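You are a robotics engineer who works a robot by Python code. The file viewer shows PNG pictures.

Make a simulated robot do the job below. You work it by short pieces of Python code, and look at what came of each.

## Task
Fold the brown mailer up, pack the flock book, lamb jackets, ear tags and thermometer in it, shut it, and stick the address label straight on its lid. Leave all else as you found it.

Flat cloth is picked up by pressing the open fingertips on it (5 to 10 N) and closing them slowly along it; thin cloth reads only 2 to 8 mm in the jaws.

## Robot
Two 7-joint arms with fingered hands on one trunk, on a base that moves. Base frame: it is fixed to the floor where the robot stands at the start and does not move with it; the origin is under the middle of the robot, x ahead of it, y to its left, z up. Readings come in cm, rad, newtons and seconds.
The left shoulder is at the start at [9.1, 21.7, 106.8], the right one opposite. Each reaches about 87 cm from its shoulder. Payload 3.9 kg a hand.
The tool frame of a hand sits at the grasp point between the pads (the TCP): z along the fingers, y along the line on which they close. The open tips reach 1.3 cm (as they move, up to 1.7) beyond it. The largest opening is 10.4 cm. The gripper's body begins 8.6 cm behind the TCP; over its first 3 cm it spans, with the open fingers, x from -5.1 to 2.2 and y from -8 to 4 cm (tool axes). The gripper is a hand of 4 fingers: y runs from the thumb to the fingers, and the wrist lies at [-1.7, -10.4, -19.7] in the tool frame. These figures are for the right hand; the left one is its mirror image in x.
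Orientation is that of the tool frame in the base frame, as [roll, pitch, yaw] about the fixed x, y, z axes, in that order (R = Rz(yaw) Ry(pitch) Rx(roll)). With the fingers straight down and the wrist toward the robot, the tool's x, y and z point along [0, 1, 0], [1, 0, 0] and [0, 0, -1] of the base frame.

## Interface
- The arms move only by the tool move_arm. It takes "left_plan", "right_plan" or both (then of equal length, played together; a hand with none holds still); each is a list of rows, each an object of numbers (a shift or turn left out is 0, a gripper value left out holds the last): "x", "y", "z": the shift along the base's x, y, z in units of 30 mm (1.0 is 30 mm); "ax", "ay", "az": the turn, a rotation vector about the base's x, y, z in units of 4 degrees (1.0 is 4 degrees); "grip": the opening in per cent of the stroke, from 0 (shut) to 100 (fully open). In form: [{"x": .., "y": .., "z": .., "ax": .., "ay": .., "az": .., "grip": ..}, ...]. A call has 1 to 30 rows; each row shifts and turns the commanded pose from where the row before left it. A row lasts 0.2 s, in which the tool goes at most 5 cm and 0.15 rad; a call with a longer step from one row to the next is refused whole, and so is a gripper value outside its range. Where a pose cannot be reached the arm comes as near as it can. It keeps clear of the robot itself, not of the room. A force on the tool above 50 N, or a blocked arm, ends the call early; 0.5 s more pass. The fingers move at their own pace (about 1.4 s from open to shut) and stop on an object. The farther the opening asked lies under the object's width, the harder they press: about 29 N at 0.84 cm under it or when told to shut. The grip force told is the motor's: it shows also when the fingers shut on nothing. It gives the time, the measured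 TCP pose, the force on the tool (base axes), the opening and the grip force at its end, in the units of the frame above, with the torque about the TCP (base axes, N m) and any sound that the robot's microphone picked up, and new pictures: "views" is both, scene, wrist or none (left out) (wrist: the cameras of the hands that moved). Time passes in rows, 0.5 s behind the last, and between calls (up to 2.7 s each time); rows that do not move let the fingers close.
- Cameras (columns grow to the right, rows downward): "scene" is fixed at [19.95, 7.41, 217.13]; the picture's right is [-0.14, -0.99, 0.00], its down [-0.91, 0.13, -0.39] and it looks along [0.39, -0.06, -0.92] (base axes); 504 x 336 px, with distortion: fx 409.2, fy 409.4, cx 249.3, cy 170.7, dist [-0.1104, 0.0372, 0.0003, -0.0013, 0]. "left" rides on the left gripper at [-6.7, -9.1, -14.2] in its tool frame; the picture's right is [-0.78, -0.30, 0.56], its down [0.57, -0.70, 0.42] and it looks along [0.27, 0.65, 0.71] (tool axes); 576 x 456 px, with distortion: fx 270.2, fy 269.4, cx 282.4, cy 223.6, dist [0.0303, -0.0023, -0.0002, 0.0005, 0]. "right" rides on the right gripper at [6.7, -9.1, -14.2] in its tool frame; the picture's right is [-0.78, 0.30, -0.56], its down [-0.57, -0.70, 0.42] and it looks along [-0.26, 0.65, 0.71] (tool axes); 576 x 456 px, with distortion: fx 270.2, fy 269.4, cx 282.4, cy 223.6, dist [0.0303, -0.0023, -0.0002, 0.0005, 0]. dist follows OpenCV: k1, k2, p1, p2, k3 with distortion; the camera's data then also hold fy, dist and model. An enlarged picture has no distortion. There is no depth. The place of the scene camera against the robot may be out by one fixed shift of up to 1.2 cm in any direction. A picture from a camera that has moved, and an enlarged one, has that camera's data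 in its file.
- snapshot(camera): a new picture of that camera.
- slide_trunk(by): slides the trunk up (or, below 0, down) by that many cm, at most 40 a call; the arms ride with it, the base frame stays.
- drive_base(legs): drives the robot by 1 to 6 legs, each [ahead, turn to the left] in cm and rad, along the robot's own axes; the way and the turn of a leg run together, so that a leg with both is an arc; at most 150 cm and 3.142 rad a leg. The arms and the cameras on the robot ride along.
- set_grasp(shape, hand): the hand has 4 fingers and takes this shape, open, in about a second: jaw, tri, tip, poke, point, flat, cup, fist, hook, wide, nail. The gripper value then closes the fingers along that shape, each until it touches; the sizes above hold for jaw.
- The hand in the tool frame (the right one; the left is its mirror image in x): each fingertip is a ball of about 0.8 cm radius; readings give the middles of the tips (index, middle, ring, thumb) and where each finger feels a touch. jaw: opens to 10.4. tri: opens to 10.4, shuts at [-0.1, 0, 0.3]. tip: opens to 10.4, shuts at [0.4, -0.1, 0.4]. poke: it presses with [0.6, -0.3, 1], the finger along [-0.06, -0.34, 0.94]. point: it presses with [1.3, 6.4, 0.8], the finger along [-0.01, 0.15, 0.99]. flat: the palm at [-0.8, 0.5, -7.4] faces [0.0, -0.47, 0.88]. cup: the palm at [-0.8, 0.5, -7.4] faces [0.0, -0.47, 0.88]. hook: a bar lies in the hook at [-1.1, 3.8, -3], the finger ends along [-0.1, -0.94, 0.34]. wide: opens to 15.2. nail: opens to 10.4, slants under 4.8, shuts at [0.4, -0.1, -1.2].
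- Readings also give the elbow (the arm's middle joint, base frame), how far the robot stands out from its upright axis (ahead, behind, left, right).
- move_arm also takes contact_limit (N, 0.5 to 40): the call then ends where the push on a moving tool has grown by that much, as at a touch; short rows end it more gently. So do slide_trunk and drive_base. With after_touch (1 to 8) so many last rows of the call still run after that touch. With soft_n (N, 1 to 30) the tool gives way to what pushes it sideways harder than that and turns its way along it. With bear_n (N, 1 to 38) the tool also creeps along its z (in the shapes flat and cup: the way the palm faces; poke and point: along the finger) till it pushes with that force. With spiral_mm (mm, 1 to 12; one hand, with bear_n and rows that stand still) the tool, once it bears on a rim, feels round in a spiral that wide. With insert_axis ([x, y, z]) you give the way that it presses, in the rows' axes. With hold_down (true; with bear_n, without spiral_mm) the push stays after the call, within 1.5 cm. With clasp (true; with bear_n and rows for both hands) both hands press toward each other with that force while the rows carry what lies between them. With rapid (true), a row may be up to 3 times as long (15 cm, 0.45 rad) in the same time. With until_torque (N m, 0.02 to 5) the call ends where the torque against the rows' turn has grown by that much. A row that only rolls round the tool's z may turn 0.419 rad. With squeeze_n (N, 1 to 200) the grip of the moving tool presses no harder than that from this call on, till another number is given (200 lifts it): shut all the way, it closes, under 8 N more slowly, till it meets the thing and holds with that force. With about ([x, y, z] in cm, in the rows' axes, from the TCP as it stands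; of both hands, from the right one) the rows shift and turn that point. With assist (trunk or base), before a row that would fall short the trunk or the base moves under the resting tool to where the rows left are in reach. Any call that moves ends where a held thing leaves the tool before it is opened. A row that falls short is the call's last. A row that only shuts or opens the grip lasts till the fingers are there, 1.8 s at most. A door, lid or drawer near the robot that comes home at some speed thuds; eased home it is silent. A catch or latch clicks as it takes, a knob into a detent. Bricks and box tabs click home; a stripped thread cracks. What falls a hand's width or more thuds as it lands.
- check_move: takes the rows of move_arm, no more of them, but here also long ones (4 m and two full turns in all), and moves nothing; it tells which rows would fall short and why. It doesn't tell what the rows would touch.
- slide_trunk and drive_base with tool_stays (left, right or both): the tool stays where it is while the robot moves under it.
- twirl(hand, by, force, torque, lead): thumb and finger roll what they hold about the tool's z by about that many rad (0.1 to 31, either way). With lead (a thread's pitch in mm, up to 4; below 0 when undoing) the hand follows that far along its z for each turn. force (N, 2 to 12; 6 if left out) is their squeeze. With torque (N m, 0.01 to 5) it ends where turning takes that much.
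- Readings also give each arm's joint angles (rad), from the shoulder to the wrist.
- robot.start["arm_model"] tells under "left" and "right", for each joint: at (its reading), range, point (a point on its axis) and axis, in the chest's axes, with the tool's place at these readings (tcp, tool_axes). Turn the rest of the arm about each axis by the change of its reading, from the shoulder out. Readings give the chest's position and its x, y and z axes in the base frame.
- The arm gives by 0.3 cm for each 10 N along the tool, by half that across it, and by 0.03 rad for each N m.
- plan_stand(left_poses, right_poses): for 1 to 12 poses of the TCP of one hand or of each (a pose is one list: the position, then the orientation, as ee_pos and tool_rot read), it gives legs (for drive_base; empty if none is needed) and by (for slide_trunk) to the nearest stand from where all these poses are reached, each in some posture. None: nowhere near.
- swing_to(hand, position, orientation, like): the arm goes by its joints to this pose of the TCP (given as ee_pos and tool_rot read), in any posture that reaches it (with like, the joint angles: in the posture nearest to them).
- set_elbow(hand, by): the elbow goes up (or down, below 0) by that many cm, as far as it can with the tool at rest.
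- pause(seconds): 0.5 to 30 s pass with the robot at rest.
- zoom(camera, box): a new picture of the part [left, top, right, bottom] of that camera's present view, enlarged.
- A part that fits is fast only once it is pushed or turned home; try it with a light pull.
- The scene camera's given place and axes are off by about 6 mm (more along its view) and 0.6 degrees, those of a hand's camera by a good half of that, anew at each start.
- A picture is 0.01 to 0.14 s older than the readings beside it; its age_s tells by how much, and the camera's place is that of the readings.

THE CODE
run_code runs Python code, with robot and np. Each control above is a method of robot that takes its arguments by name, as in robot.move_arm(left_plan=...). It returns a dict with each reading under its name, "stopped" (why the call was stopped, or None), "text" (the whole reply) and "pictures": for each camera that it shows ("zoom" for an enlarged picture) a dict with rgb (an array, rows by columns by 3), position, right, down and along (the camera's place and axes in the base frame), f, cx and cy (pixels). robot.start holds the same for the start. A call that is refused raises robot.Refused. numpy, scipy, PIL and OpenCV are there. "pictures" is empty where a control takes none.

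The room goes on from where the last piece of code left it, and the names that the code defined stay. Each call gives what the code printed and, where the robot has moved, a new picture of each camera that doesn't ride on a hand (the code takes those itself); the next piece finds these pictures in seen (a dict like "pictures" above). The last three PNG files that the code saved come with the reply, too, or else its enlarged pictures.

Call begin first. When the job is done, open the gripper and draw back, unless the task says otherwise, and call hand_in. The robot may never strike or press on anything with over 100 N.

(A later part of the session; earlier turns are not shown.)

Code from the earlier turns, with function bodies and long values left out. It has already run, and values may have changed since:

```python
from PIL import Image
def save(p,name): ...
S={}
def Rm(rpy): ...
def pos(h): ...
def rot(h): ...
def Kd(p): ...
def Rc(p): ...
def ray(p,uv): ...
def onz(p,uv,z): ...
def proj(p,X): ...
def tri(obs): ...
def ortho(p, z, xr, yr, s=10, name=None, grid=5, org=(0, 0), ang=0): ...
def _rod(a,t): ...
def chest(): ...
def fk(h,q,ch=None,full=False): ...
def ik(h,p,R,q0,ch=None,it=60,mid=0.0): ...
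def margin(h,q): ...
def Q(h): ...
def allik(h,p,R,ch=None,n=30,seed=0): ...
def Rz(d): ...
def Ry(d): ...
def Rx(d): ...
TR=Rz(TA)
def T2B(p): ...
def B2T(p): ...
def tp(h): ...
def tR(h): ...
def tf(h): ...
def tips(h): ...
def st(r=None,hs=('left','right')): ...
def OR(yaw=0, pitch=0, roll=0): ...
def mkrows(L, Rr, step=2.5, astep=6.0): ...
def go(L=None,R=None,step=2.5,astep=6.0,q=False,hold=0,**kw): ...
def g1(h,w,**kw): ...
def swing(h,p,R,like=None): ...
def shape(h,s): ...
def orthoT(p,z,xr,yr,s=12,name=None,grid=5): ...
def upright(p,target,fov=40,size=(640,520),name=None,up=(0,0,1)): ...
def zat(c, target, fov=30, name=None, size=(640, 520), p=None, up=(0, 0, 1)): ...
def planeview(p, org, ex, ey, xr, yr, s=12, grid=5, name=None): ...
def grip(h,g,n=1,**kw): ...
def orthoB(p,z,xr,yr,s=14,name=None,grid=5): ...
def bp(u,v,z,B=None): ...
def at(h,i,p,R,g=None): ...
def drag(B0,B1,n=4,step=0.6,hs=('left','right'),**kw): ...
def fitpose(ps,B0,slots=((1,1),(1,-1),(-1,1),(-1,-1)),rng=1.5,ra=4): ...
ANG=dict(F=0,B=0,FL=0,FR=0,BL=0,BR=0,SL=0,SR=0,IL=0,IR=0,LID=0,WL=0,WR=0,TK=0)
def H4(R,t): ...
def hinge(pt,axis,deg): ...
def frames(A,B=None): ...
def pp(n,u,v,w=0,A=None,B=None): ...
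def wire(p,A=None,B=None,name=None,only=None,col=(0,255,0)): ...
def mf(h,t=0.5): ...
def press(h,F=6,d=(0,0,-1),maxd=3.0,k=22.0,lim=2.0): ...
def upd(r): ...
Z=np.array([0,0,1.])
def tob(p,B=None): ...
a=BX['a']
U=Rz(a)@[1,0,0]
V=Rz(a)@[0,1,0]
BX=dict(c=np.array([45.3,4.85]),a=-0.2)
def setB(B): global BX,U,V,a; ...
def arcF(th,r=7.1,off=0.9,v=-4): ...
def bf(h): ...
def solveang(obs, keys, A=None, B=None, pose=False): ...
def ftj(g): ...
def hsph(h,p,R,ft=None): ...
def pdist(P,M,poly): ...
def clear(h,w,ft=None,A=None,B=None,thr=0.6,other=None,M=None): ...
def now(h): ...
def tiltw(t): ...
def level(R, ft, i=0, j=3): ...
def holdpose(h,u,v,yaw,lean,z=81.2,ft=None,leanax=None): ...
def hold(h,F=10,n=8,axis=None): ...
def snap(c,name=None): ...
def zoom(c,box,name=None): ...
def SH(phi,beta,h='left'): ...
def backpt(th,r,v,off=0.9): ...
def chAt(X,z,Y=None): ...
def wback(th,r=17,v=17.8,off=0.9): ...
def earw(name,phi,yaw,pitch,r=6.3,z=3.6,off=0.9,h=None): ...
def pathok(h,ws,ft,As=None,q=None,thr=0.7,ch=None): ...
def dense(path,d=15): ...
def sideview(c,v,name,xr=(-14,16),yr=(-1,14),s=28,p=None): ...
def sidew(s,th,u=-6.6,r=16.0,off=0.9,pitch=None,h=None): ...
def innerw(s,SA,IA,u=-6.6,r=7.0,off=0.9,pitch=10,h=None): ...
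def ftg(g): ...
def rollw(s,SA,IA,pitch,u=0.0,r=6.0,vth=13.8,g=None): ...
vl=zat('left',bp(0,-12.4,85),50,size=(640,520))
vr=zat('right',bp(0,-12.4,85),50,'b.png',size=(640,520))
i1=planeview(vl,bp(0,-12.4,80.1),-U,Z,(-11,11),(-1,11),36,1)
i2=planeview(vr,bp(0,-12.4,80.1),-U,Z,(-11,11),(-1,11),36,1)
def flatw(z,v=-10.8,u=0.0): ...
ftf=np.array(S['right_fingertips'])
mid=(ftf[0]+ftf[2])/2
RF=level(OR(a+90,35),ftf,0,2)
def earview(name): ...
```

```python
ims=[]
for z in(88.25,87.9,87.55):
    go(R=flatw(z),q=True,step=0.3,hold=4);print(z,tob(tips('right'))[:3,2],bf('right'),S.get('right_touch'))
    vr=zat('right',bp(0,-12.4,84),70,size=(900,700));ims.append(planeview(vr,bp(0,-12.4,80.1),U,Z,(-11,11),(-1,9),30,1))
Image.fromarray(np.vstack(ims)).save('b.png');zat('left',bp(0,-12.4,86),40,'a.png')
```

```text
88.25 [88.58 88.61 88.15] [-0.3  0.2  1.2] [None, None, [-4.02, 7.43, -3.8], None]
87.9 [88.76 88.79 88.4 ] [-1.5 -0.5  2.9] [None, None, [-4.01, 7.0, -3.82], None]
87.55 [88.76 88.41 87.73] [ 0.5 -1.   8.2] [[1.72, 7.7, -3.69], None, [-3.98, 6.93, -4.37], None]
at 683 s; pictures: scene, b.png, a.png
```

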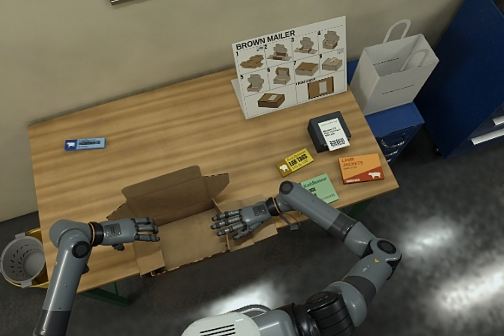

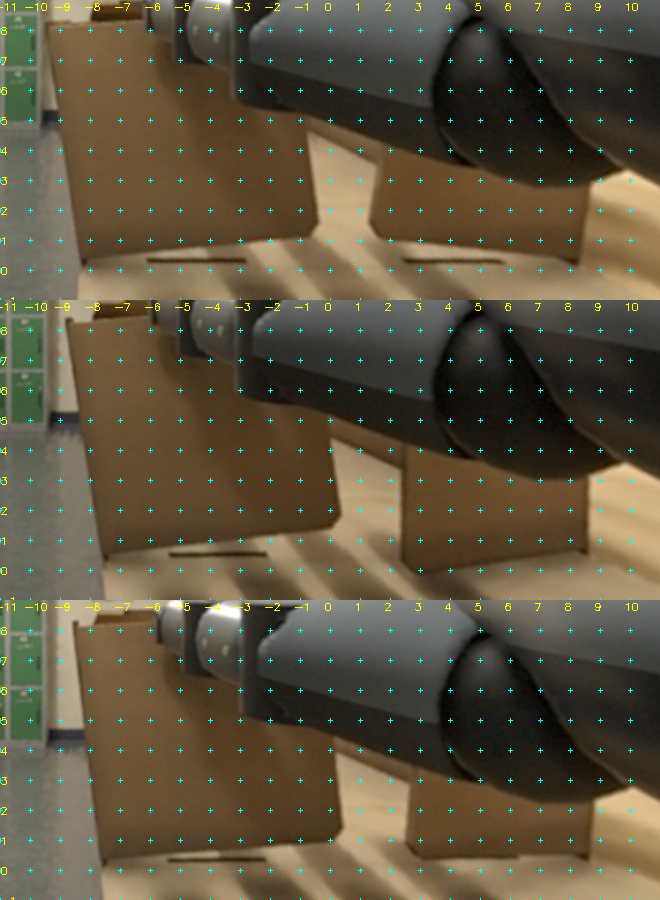

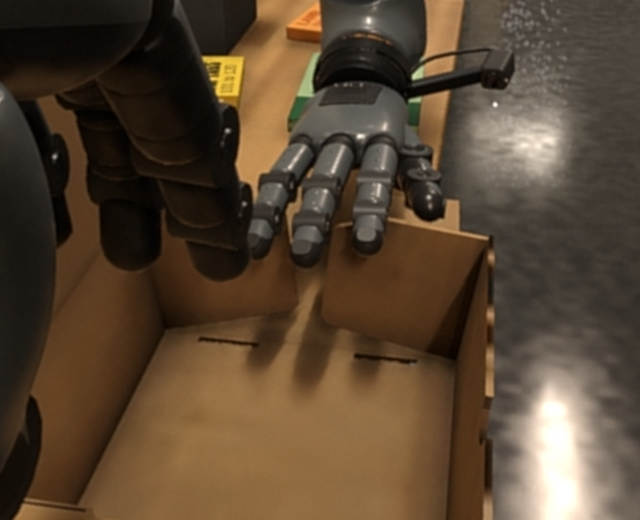

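```python
hold('right',8,5,(0,0,-1))
pl=snap('left');B=fitpose([pl],BX,slots=((-1,-1),(1,-1)))
sc=zoom('scene',[100,160,280,300],'a.png');wire(sc,name='b.png',B=B,only=['floor','IL','SL','SR','IR','F'])
vr=zat('right',bp(0,-12.4,84),70,size=(900,700));planeview(vr,bp(0,-12.4,80.1),U,Z,(-11,11),(-1,9),30,1,'c.png')
```

```text
| left_mean force: [0.0, 0.08, -0.07]
  | right_mean force: [2.45, -0.56, 9.38]
  | right_touch: [[1.71, 7.48, -3.44], -, [-4.13, 6.9, -4.25], -]
R p [ 36.21 -12.61  80.96] rpy [  8. -35.  84.] F [ 1.6 -0.6  8. ] open 9.62 gF 0.1 qm 0.52(j5)
fit [38.42  4.75  1.03] score 0.30
at 685 s; pictures: scene, a.png, b.png, c.png
```

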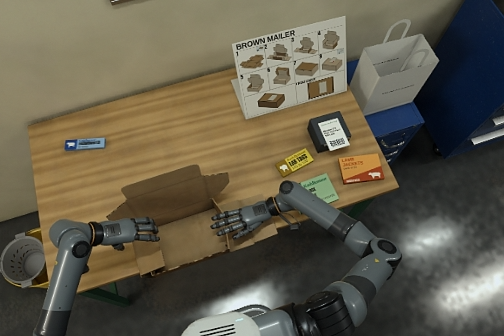

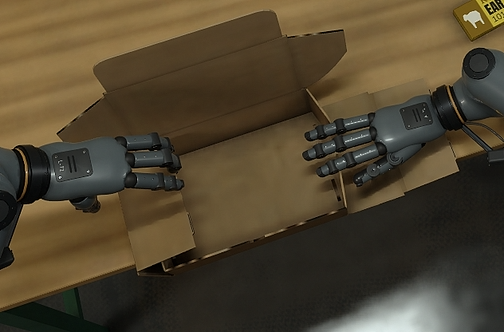

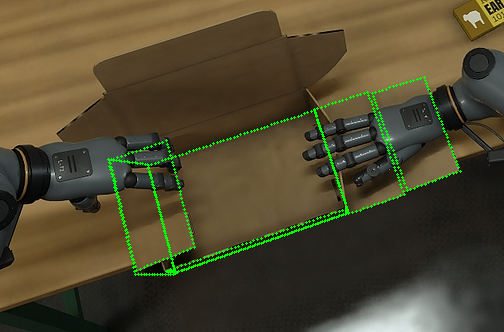

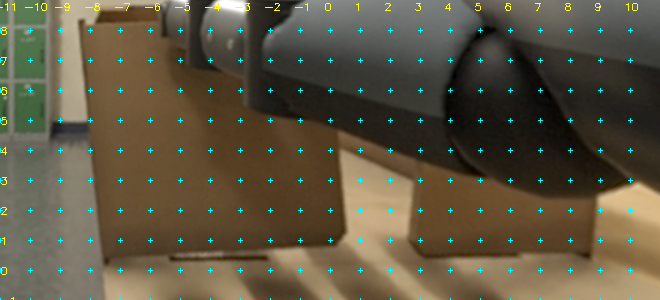

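```python
setB(dict(c=np.array([38.3,4.9]),a=1.2));ANG.update(F=85,B=88)
def vt(SA,z=5): return 13.75+z/np.tan(np.radians(SA))
w0=rollw(1,60,104,27,vth=vt(58)+0.5)
print(w0[2],clear('left',w0,ftg(w0[2]),thr=0.8,other=now('right')))
go(L=[(w0[0]+Z*5,w0[1],w0[2]),w0],q=True,step=1.2,squeeze_n=14)
def rollgo(s,xs,lim=9,**kw):
    h='left' if s>0 else 'right';o='right' if s>0 else 'left'
    for x in xs:
        w=rollw(s,*x,vth=vt(x[0]),**kw)
        if abs(w[2]-rollgo.g)<3.5: w=rollw(s,*x,g=rollgo.g,**kw)
        rollgo.g=w[2]
        r=g1(h,w,step=0.35,astep=2,q=True,hold=3)
        print(x,w[2],tob(tips(h)[1]),tob(tips(h)[3]),bf(h),bf(o),S[h+'_gripper_force'],[int(t is not None) for t in S.get(h+'_touch',[])],[l for l in r['text'].split('\n') if 'sound' in l or 'click' in l or 'heard' in l])
        if np.linalg.norm(bf(h))>lim:return False
    return True
rollgo.g=w0[2]
ok=rollgo(1,[(68,112,25),(78,113,23),(87,114,20),(90,122,15),(90,130,12),(90,138,9)])
zat('left',bp(-8,12.4,87.5),30,'a.png');snap('left','l.png')
```

```text
53.0 {('SL', 'th'): 0.0, ('IL', 'th'): 0.4, ('hand', 'f1', 'f1'): 19.7}
(68, 112, 25) 53.0 [-0.02  9.6  89.26] [-1.02 16.09 86.33] [ 0.1 -0.1  0.5] [ 0.6 -0.8  6.7] 0.0 [0, 1, 0, 0] []
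(78, 113, 23) 57.5 [-0.01  8.09 88.63] [-1.24 15.24 85.75] [0.  0.2 0.2] [ 0.2 -1.2  8. ] 0.1 [0, 1, 0, 1] []
(87, 114, 20) 57.5 [ 0.09  6.66 87.53] [-1.14 13.92 85.1 ] [0.3 0.7 0.6] [ 0.6 -1.3  8.6] 0.1 [0, 0, 0, 1] []
(90, 122, 15) 57.5 [-0.17  7.27 86.23] [-1.22 13.76 84.69] [ 0.4  0.9 -0.1] [-2.2 -1.7  9.6] 1.3 [0, 0, 1, 1] []
(90, 130, 12) 53.5 [-0.09  7.05 85.58] [-1.18 14.22 84.18] [-0.   0.4  0.6] [ 0.4 -1.2  8.4] 0.1 [0, 0, 0, 1] []
(90, 138, 9) 48.5 [ 0.15  7.51 84.76] [-0.93 13.82 84.01] [-0.9  0.7  2. ] [-1.4 -1.2  6.7] 0.9 [1, 1, 1, 1] []
at 700 s; pictures: scene, a.png, l.png
```

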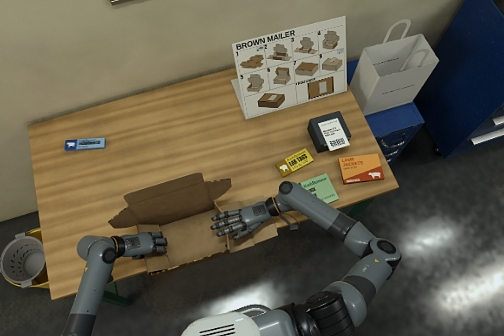

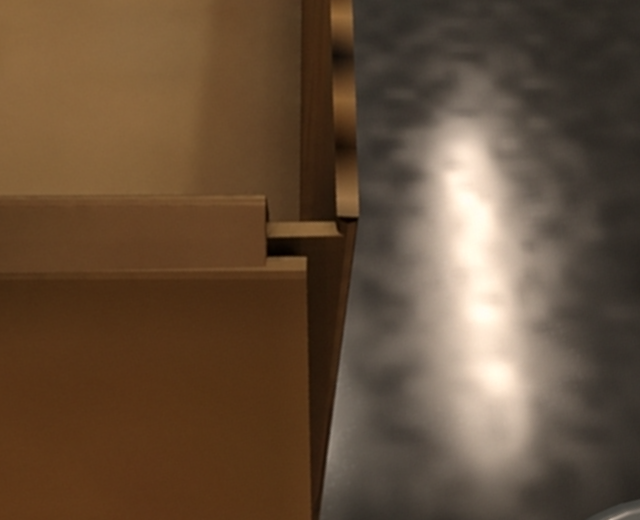

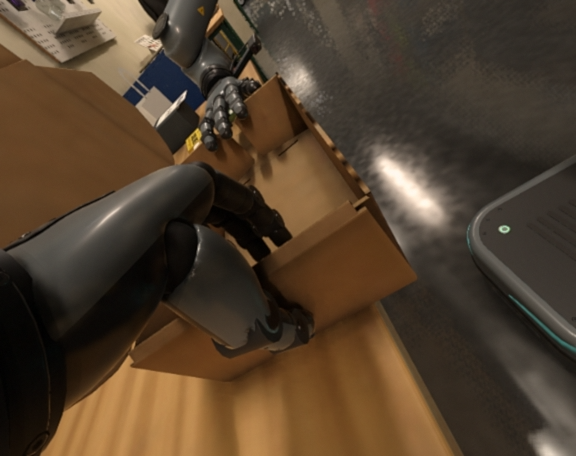

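```python
ok=rollgo(1,[(90,146,6),(90,154,4),(90,162,2),(90,169,0)])
zat('left',bp(-8,12.4,87.5),30,'a.png');sc=zoom('scene',[110,195,210,295],'b.png');snap('right','r.png')
```

```text
(90, 146, 6) 43.0 [-0.01  8.43 84.05] [-1.08 13.8  83.67] [0.7 0.7 1.4] [ 0.4 -0.9  8.5] 0.3 [1, 1, 0, 1] []
(90, 154, 4) 36.5 [-0.21  8.46 83.63] [-1.3  13.81 83.49] [-0.4 -0.7  0.8] [ 0.6 -0.8  7.8] 0.1 [1, 1, 0, 0] []
STOPPED: stopped in row 5 (left hand): the held thing left the tool; the commanded pose is now the measured one
  | left_mean force: [-0.17, -0.14, 0.67]
  | left_touch: [-, [1.1, 1.79, 0.53], -, -]
  | right_mean force: [1.01, -1.02, 8.05]
  | right_touch: [[1.73, 7.34, -3.82], -, [-3.97, 6.68, -4.52], -]
  | stopped in row 5 (left hand): the held thing left the tool; the commanded pose is now the measured one
L p [37.09 16.72 83.42] rpy [  0.  -2. -88.] F [-0.1 -0.8 -0.1] open 3.14 gF 0.0 qm 0.47(j4)
(90, 162, 2) 29.5 [ 0.17  9.49 83.04] [-0.99 14.22 83.1 ] [-0.2 -0.1  0.7] [ 0.8 -1.2  8. ] 0.0 [0, 1, 0, 0] []
(90, 169, 0) 22.5 [-0.06 10.58 83.  ] [-1.18 13.53 83.13] [0.  2.9 0.2] [ 0.1 -1.   8. ] 4.3 [1, 0, 0, 1] []
at 707 s; pictures: scene, a.png, b.png, r.png
```

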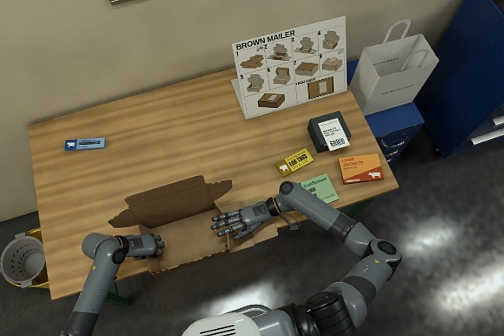

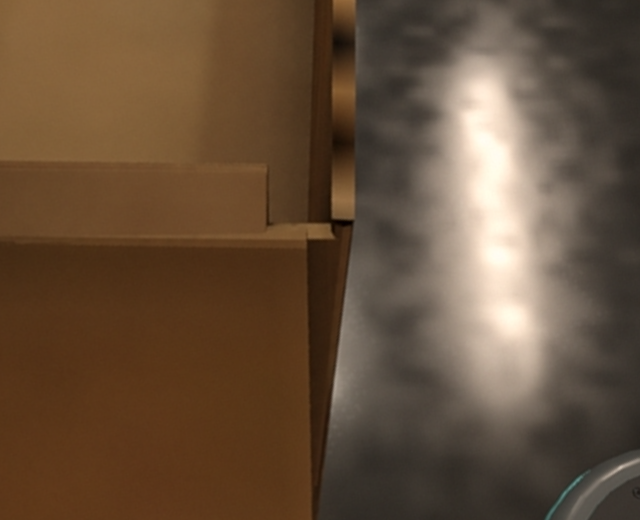

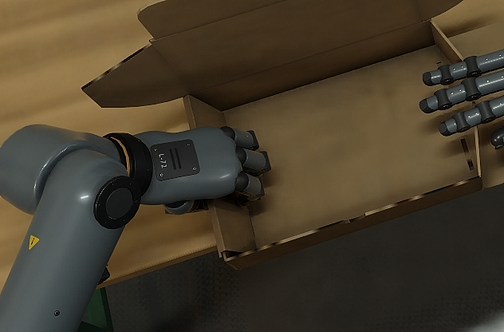

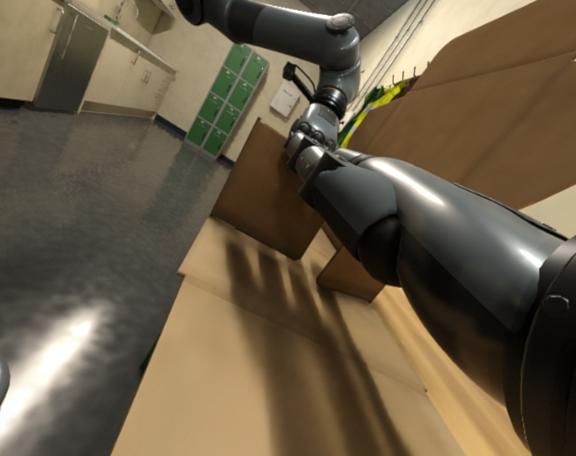

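```python
print(tob(tp('left')))
r=go(L=(bp(-1.1,12.45,82.9),OR(a-90),14),step=0.2,q=True,hold=3);print([l for l in r['text'].split('\n') if not l.startswith(('left_','right_','chest','robot','stands','trunk'))],S['left_opening'],S['left_gripper_force'],bf('left'))
r=grip('left',0,squeeze_n=14);print([l for l in r['text'].split('\n') if not l.startswith(('left_','right_','chest','robot','stands','trunk'))],S['left_opening'],S['left_gripper_force'],bf('left'))
print(tob(tips('left')),S.get('left_touch'),list(r.keys()))
zat('left',bp(-8,12.4,87.5),30,'a.png');sc=zoom('scene',[110,195,210,295],'b.png')
```

```text
[-1.18 12.21 83.32]
['time: 708.6', "left joints allow a turn about the tool's z of: [2.967, -2.618]"] 1.32 1.2 [-0.2 -0.1  2. ]
['time: 710.3', "left joints allow a turn about the tool's z of: [2.967, -2.618]"] 1.15 13.8 [-0.1  0.4  0.3]
[[-1.79 11.13 82.72]
 [ 0.17 11.07 82.7 ]
 [ 2.1  10.91 83.  ]
 [-0.91 13.19 82.8 ]] [[-0.81, 0.6, 0.35], [1.09, 0.69, 0.3], [3.12, 0.74, -0.01], [0.04, -0.29, 0.14]] ['stopped', 'text', 'time', 'left_ee_pos', 'left_tool_rot', 'left_contact_force', 'left_mean force', 'left_wrist_torque', 'left_opening', 'left_gripper_force', 'left_shape', 'left_fingertips', 'left_touch', 'left_joint angles', 'left_elbow', 'right_ee_pos', 'right_tool_rot', 'right_contact_force', 'right_mean force', 'right_still pressing with', 'right_wrist_torque', 'right_opening', 'right_gripper_force', 'right_shape', 'right_fingertips', 'right_touch', 'right_joint angles', 'right_elbow', "left joints allow a turn about the tool's z of", 'trunk travel left (down, up)', 'robot x, y, heading', 'stands out', 'chest position', 'chest axes', 'pictures']
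at 710 s; pictures: scene, a.png, b.png
```

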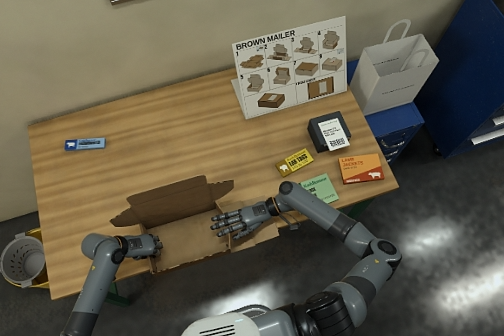

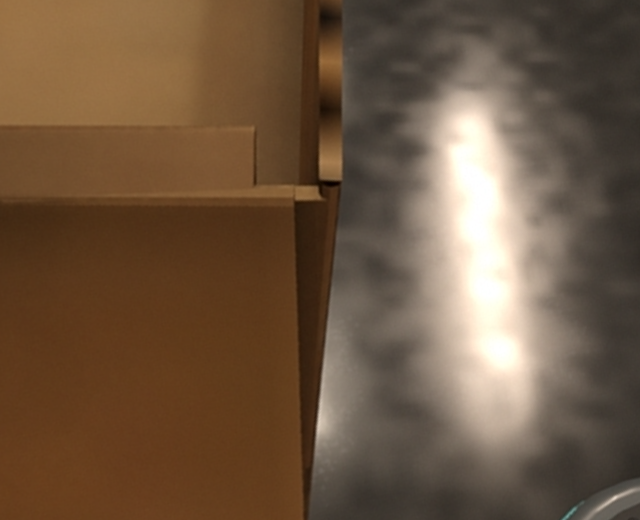

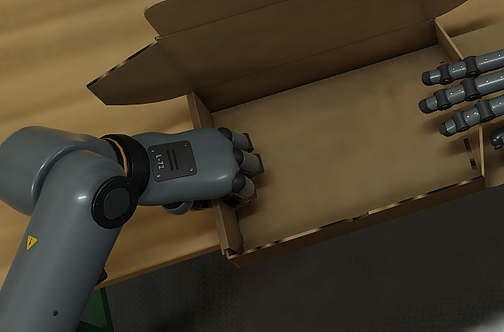

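```python
_known=('time','left_','right_','trunk travel','robot x','stands out','chest ','left joints allow','right joints allow','stopped in','left hand out','right hand out')
def upd(r):
    for k in list(S):
        if 'touch' in k or 'mean' in k: del S[k]
    for k,v in r.items():
        if k not in('pictures','text'): S[k]=v
    for l in r['text'].split('\n'):
        if not l.startswith(_known): print('  !!',l)
    return r
for i in range(3):
    go(L=(tp('left')-Z*0.2,),q=True,step=0.1,hold=3);print(tob(tp('left')),bf('left'),S['left_opening'],tob(tips('left'))[:,2])
    if bf('left')[2]>7:break
zat('left',bp(-8,12.4,87.5),30,'a.png')
```

```text
[-0.98 12.06 82.81] [0.1 1.8 0.8] 1.1 [82.56 82.54 82.74 82.64]
[-0.98 12.06 82.77] [-0.6  1.7  3.9] 1.1 [82.52 82.5  82.71 82.6 ]
[-0.98 11.99 82.66] [0.2 1.9 7.8] 1.14 [82.4  82.4  82.61 82.49]
at 715 s; pictures: scene, a.png
```

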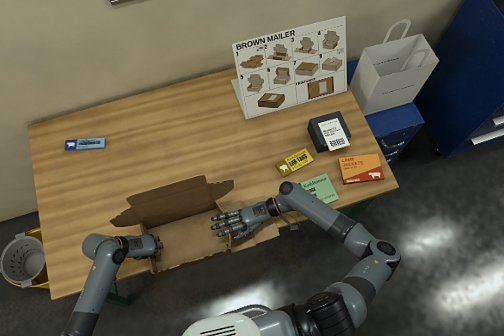

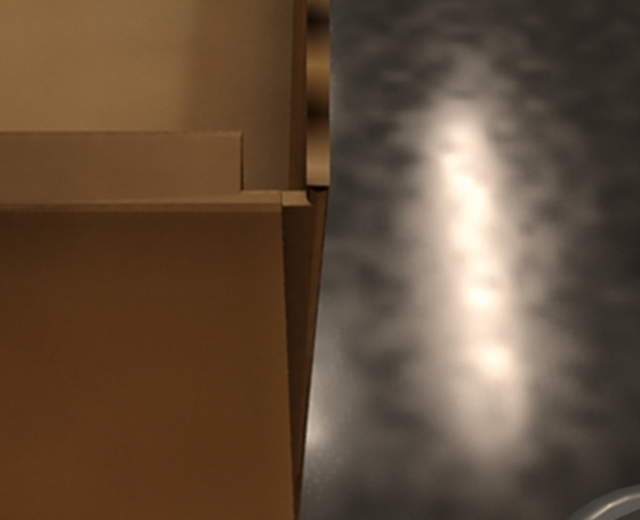

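```python
go(L=(tp('left')+Z*0.25,),q=True,step=0.2)
grip('left',22);print(mf('left'),S.get('left_touch'),tob(tips('left')))
grip('left',36);print(mf('left'),S.get('left_touch'),tob(tips('left')))
zat('left',bp(-8,12.4,87.5),30,'a.png');sc=zoom('scene',[110,195,210,295],'b.png')
```

```text
[ 0.31 -1.18  0.08] [[-0.76, 1.13, 0.37], None, [3.05, 1.19, -0.04], None] [[-1.72 10.3  82.27]
 [ 0.15 10.25 82.23]
 [ 2.09 10.27 82.6 ]
 [-1.04 13.38 82.42]]
[ 0.33 -0.88 -0.08] [[-0.95, 2.04, 0.67], None, None, None] [[-1.86  9.51 82.26]
 [ 0.18  9.34 82.26]
 [ 2.37  9.35 82.61]
 [-0.85 14.85 82.57]]
at 721 s; pictures: scene, a.png, b.png
```

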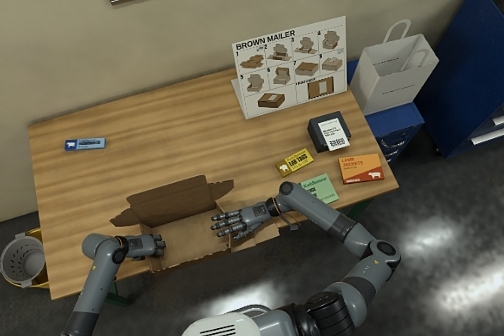

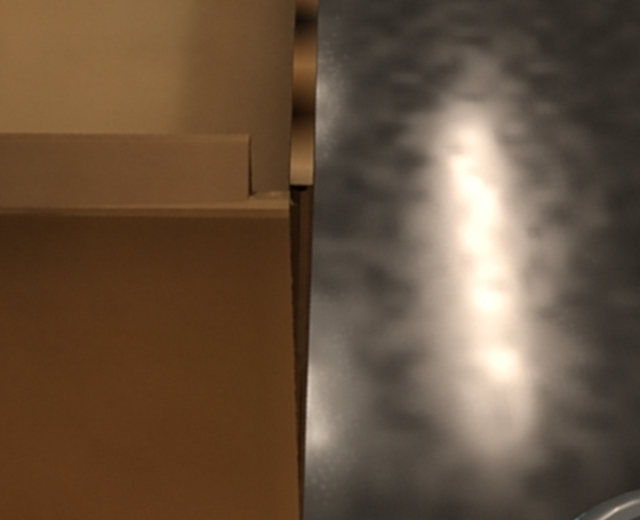

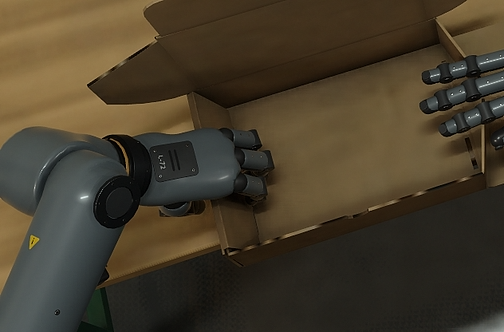

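```python
go(L=(bp(-1.1,12.3,82.9),OR(a-90)),q=True,step=0.3)
grip('left',0,squeeze_n=14);print(mf('left'),S['left_opening'],tob(tips('left')))
go(R=[(tp('right')+Z*3,),(bp(0,-16,96),OR(a+90,20))],q=True,step=1.2)
shape('right','jaw')
go(R=(bp(3,-6,91),OR(a+88,15)),q=True)
pr=snap('right','r.png');zat('right',bp(0,12,82),36,'a.png',size=(900,600));zat('left',bp(-8,12.4,87.5),30,'b.png')
```

```text
[ 0.87  1.32 -0.27] 1.43 [[-2.06 10.37 82.33]
 [-0.17 10.22 82.39]
 [ 1.85 10.16 82.64]
 [-1.22 12.4  82.54]]
at 736 s; pictures: scene, r.png, a.png, b.png
```

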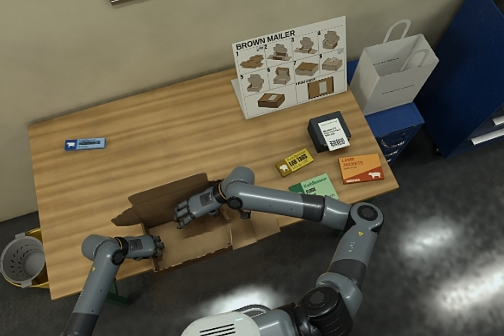

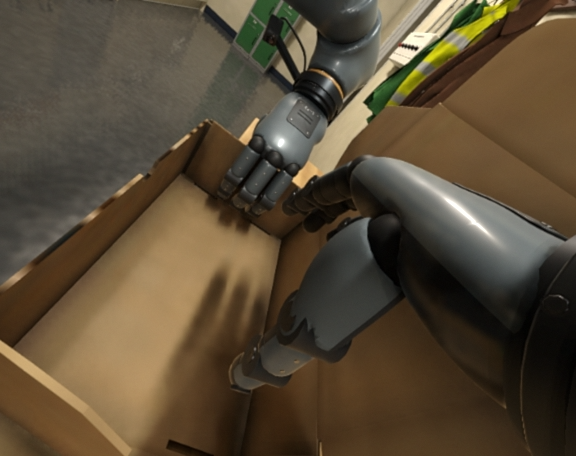

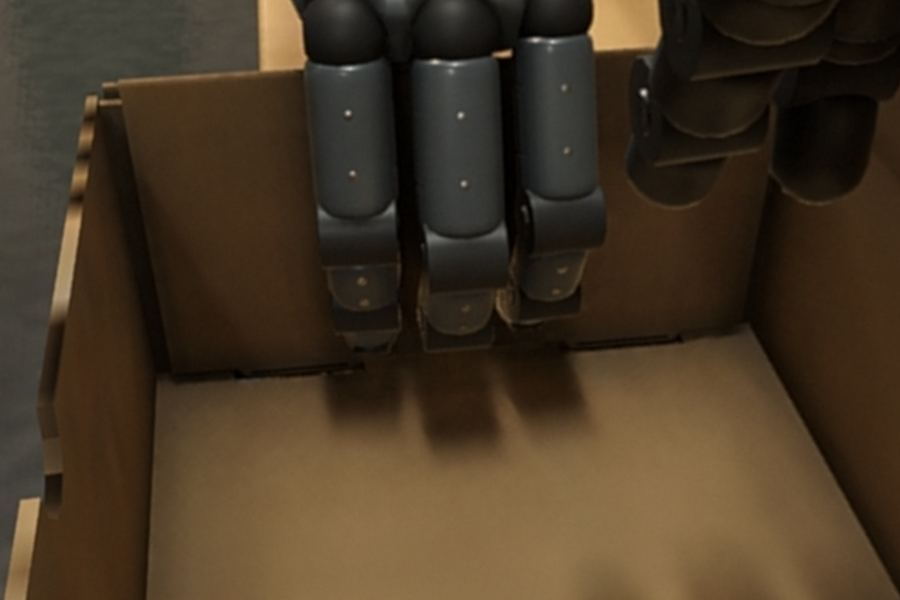

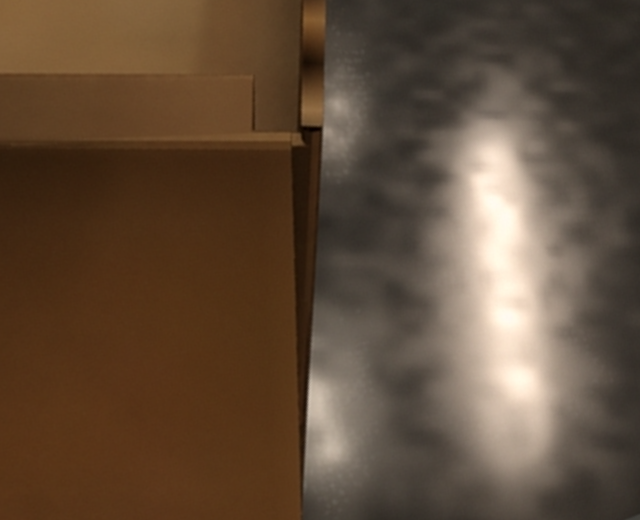

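```python
def bright(p,name,g=0.55):
    im=(255*(np.asarray(p['rgb'])/255.)**g).astype(np.uint8);Image.fromarray(im).save(name);return im
B=fitpose([pr],dict(c=BX['c']+[0,-0.9],a=BX['a']),slots=((1,-1),(1,1),(-1,1)))
z1=zat('right',bp(-4.5,11.2,80.4),11,size=(900,400));z2=zat('right',bp(4.2,11.2,80.4),11,size=(900,400));z3=zat('right',bp(-7.5,11.2,88.4),8,size=(900,400))
Image.fromarray(np.vstack([bright(z,'t.png') for z in(z1,z2,z3)])).save('a.png')
import os;os.remove('t.png')
```

```text
fit [38.65  4.66  1.74] score 0.22
at 741 s; pictures: a.png
```

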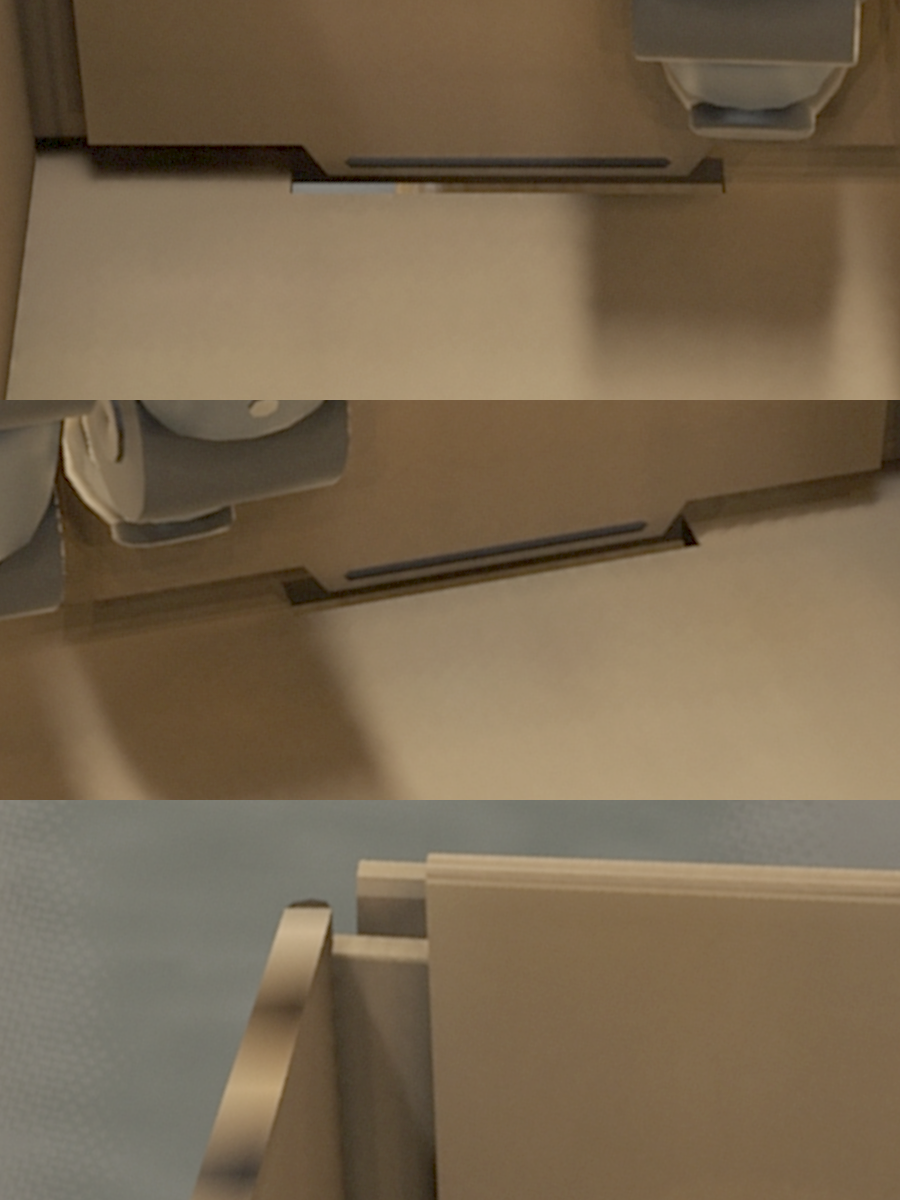

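```python
def tabview(name,c='right',s=1,v=11.5):
    z1=zat(c,bp(-4.5,v*s,80.4),11,size=(900,300));z2=zat(c,bp(4.2,v*s,80.4),11,size=(900,300));z3=zat(c,bp(-7.5,v*s,88.4),8,size=(900,300))
    Image.fromarray(np.vstack([(255*(np.asarray(z['rgb'])/255.)**0.55).astype(np.uint8) for z in(z1,z2,z3)])).save(name)
grip('left',0,squeeze_n=28)
for i in range(6):
    go(L=(tp('left')-Z*0.2,Rz(a)@Rx(1.5)@Rz(-a)@tR('left')),q=True,step=0.1,hold=3);print(tob(tp('left')),bf('left'),S['left_opening'],tob(tips('left'))[:,2])
    if bf('left')[2]>16:break
tabview('a.png',v=11.2)
```

```text
[-1.35 12.38 82.6 ] [ 0.  -0.5  0.2] 1.07 [82.22 82.36 82.62 82.4 ]
[-1.22 12.31 82.58] [-0.1  1.2  3.5] 1.15 [82.15 82.29 82.61 82.39]
[-1.22 12.27 82.57] [-0.1  0.6  6.8] 1.12 [82.11 82.26 82.72 82.42]
[-1.25 12.24 82.47] [-1.8  2.  11. ] 1.14 [82.12 82.18 82.5  82.32]
[-1.25 12.2  82.43] [-1.9  1.6 15.1] 1.15 [82.02 82.09 82.42 82.29]
[-1.27 12.22 82.42] [-3.1  3.7 19.9] 1.14 [81.97 81.9  82.14 82.28]
at 756 s; pictures: scene, a.png
```

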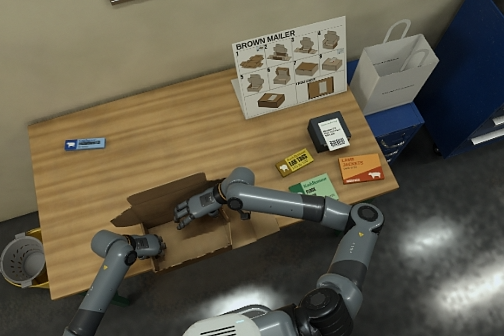

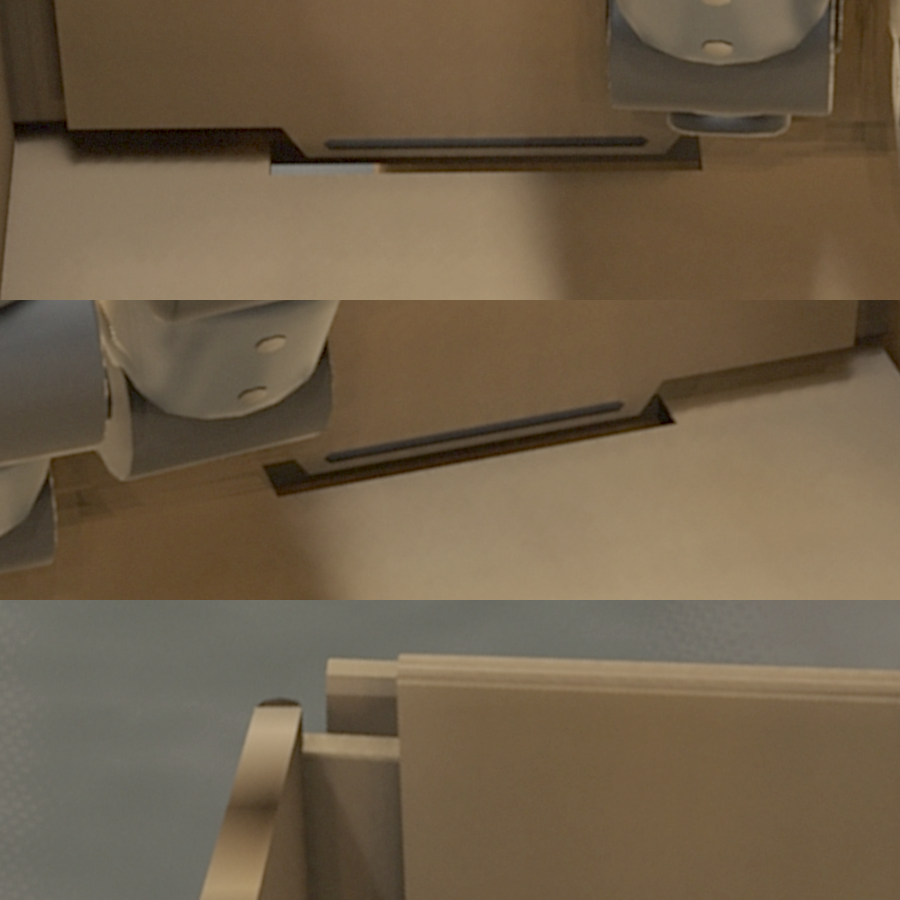

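```python
go(L=(tp('left')+Z*0.7,OR(a-90)),q=True,step=0.2,astep=2)
grip('left',55,squeeze_n=200)
go(R=(bp(1,-14,95),OR(a+88,15)),q=True)
go(L=[(tp('left')+Z*9,),(bp(0,26,98),OR(a-90,10),100)],q=True,step=1.5)
pl=snap('left','l.png');pr=snap('right','r.png')
B=fitpose([pl],BX,slots=((-1,-1),(1,-1)));B2=fitpose([pr],BX,slots=((-1,-1),(1,-1)))
sc=zoom('scene',[100,160,280,300],'a.png')
```

```text
fit [38.83  4.71  1.21] score 0.28
fit [39.5   4.01 -2.18] score 0.15
at 770 s; pictures: scene, l.png, r.png, a.png
```

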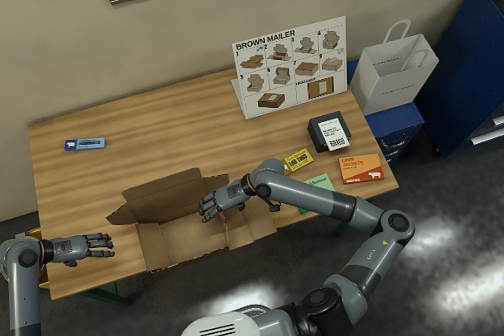

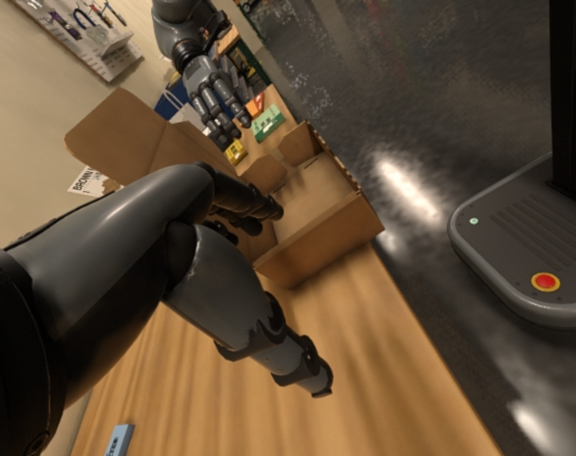

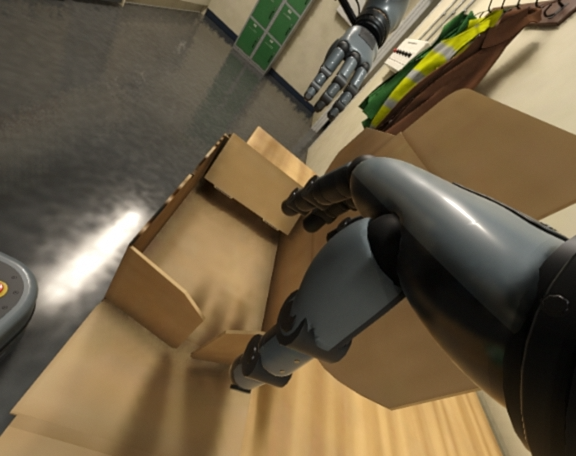

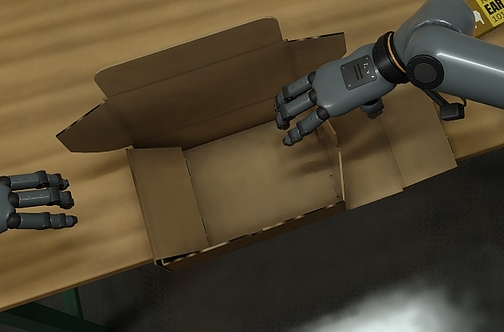

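```python
setB(dict(c=np.array([38.7,4.85]),a=1.4))
go(L=(bp(-6,20,94),OR(a-75,5)),q=True)
za=zat('left',bp(-7.9,12.6,88.6),12,'a.png');zb=zat('right',bp(-7.9,12.6,88.6),8,'b.png')
for z in(za,zb):print(B2T(z['position']),proj(z,T2B(bp(-7.85,12.7,88.5))))
```

```text
[ 22.59  32.58 107.22] [[309.38 274.13]]
[ 32.81 -21.37 106.45] [[325.73 265.32]]
at 776 s; pictures: scene, a.png, b.png
```

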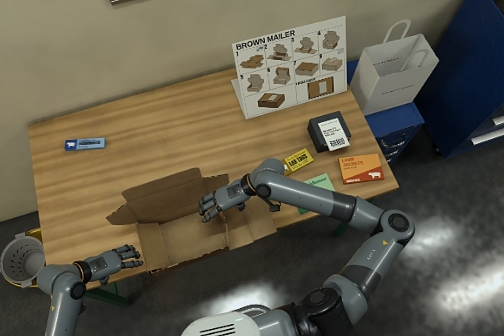

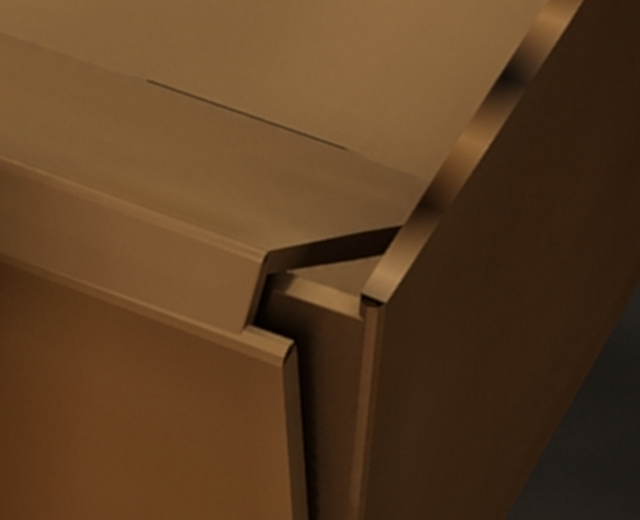

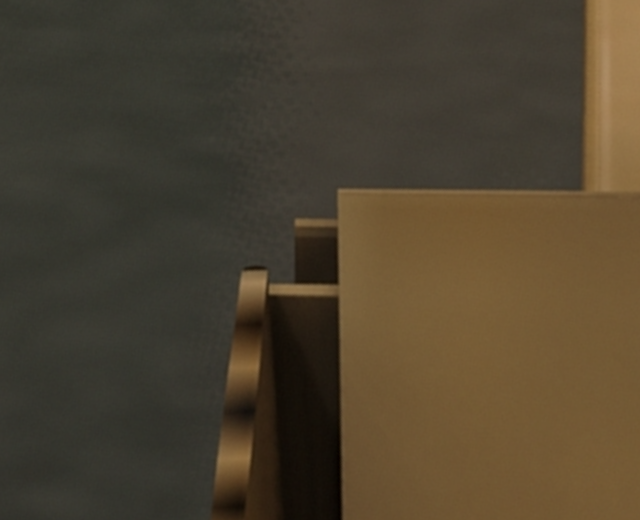

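```python
for nm,pa,pb in(('ridge',(268,251),(338,189)),('outer top',(293,343),(295,220)),('front top',(378,298),(255,268))):
    X,res=tri([(za,pa),(zb,pb)]);print(nm,tob(B2T(X)),np.round(res,2))
def onplane(p,uv,org,n):
    o,v=ray(p,uv);o=B2T(o);v=TR.T@v;return o+v*((np.array(org)-o)@n)/(v@n)
for nm,uv in(('ridge',(268,251)),('strip base',(245,328)),('inner far',(403,226))):print(nm,tob(onplane(za,uv,bp(-7.85,0,0),U)))
```

```text
ridge [-7.72 13.12 89.11] [0.03 0.03]
outer top [-8.14 13.52 88.6 ] [0.03 0.03]
front top [-8.49 12.68 88.48] [0.02 0.02]
ridge [-7.85 13.44 89.5 ]
strip base [-7.85 13.87 89.01]
inner far [-7.85 10.78 87.26]
at 776 s; pictures: none, as the robot has not moved
```

```python
def rimw(h,s,v,z,pitch=33,g=55,u=0.0):
    mx=[-1,1,1] if h=='left' else [1,1,1];ft=ftg(g)*mx
    R=level(OR(a+(90 if h=='right' else -90),pitch),ft,0,2);return (bp(u,s*v,z)-R@ft[:3].mean(0),R,g)
w=rimw('right',1,13.55,90.4);A={**ANG,'SL':85,'IL':142,'F':87,'B':86}
go(L=(bp(-8,26,96),OR(a-70,8)),q=True)
print(clear('right',w,ftg(55),A,thr=0.8,other=now('left')));pathok('right',[w],ftg(55),[A])
go(R=[(w[0]+Z*4-V*3,w[1],55),(w[0]+Z*1.5,w[1]),w],q=True,step=1.5,hold=3);print(tob(tips('right')),S.get('right_touch'))
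zat('left',bp(-5,12.6,88.6),30,'a.png')
```

```text
{('hand', 'f0p', 'f1'): 7.2}
0 {('hand', 'f0p', 'f1'): 7.2} e 0.0 m 0.72 j4
[[-1.94 13.6  90.59]
 [ 0.12 13.6  90.5 ]
 [ 2.4  13.56 90.62]
 [-1.21  7.43 86.69]] None
at 786 s; pictures: scene, a.png
```

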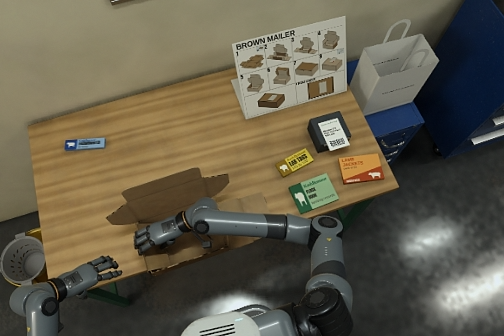

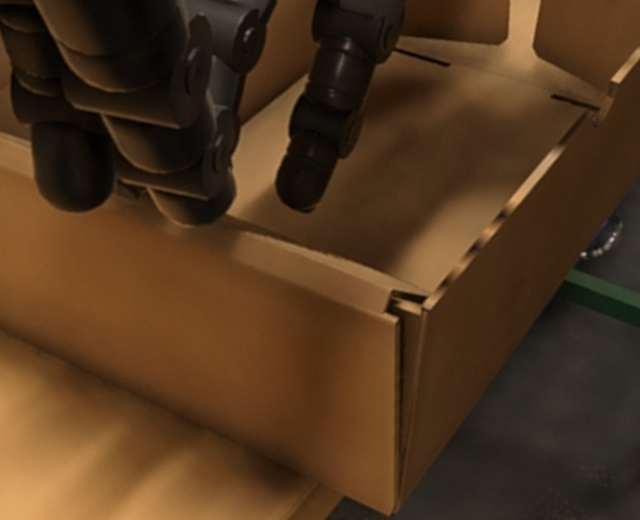

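```python
go(L=(bp(-3,29,95),OR(a-48,8)),q=True)
for v,z in((13.5,89.9),(13.25,89.7),(13.0,89.55),(12.8,89.35),(12.7,89.1)):
    go(R=rimw('right',1,v,z)[:2],q=True,step=0.15,hold=3);print((v,z),tob(tips('right'))[:3,1:].ravel(),bf('right'),[int(t is not None) for t in S.get('right_touch',[])])
    if bf('right')[2]>22:break
zat('left',bp(-4,12.6,88.6),30,'a.png');tabview('b.png',v=12.0)
```

```text
(13.5, 89.9) [13.46 89.78 13.47 89.69 13.43 89.81] [ 0.1  0.1 -0.3] []
(13.25, 89.7) [13.35 89.86 13.46 89.79 13.37 89.85] [-0.3  0.5  0.2] [0, 1, 0, 0]
(13.0, 89.55) [13.08 89.62 13.01 89.67 12.89 89.76] [0.6 0.6 3.2] [1, 1, 0, 0]
(12.8, 89.35) [13.   89.39 13.01 89.37 12.87 89.69] [0.3 1.2 4.8] [1, 1, 1, 0]
(12.7, 89.1) [12.81 89.39 12.84 89.22 12.6  89.38] [-0.3  2.4  5.2] [1, 1, 1, 0]
at 803 s; pictures: scene, a.png, b.png
```

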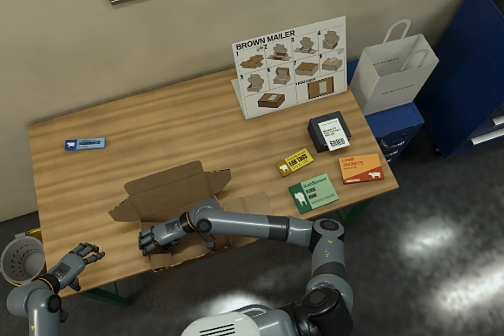

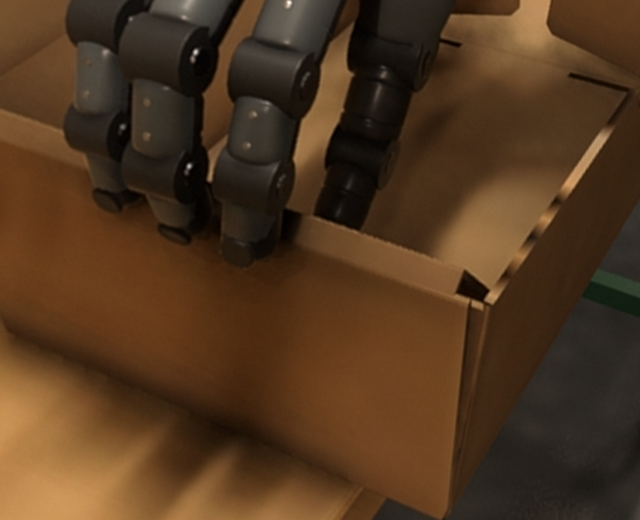

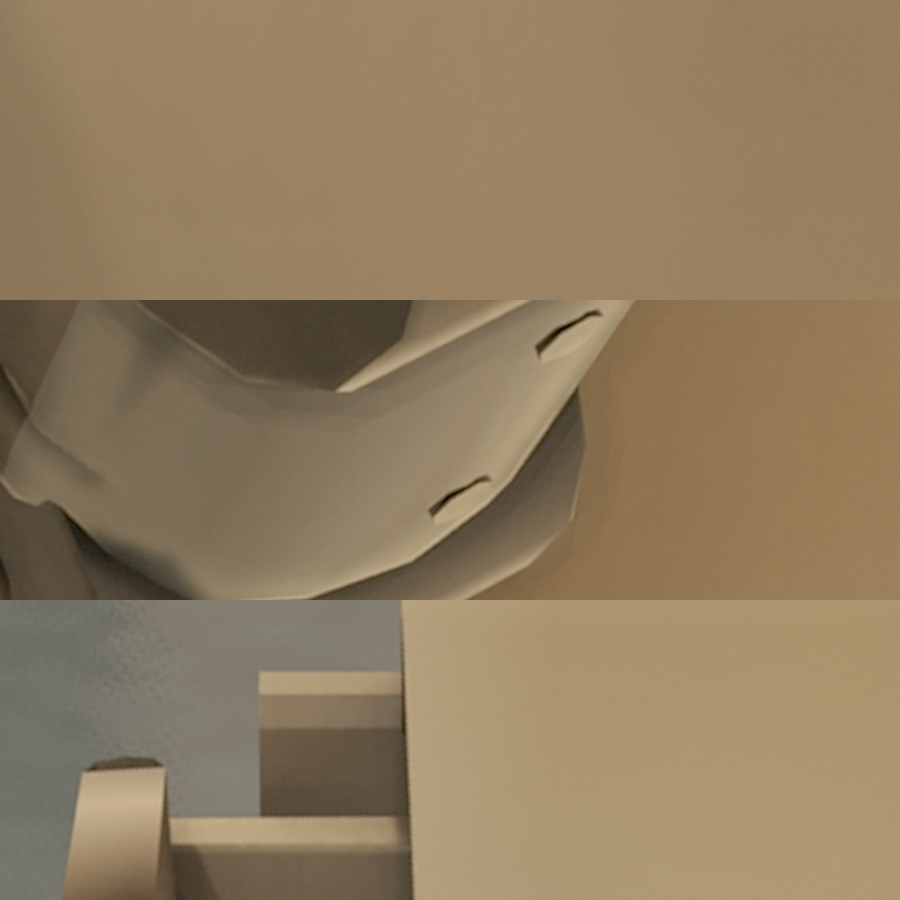

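```python
go(R=[(tp('right')+Z*2,),(tp('right')+Z*3-V*5,)],q=True,step=1)
za=zat('left',bp(-7.9,12.3,88.6),10,'a.png');zb=zat('right',bp(-7.9,12.3,88.6),14,'b.png')
```

```text
at 810 s; pictures: scene, a.png, b.png
```

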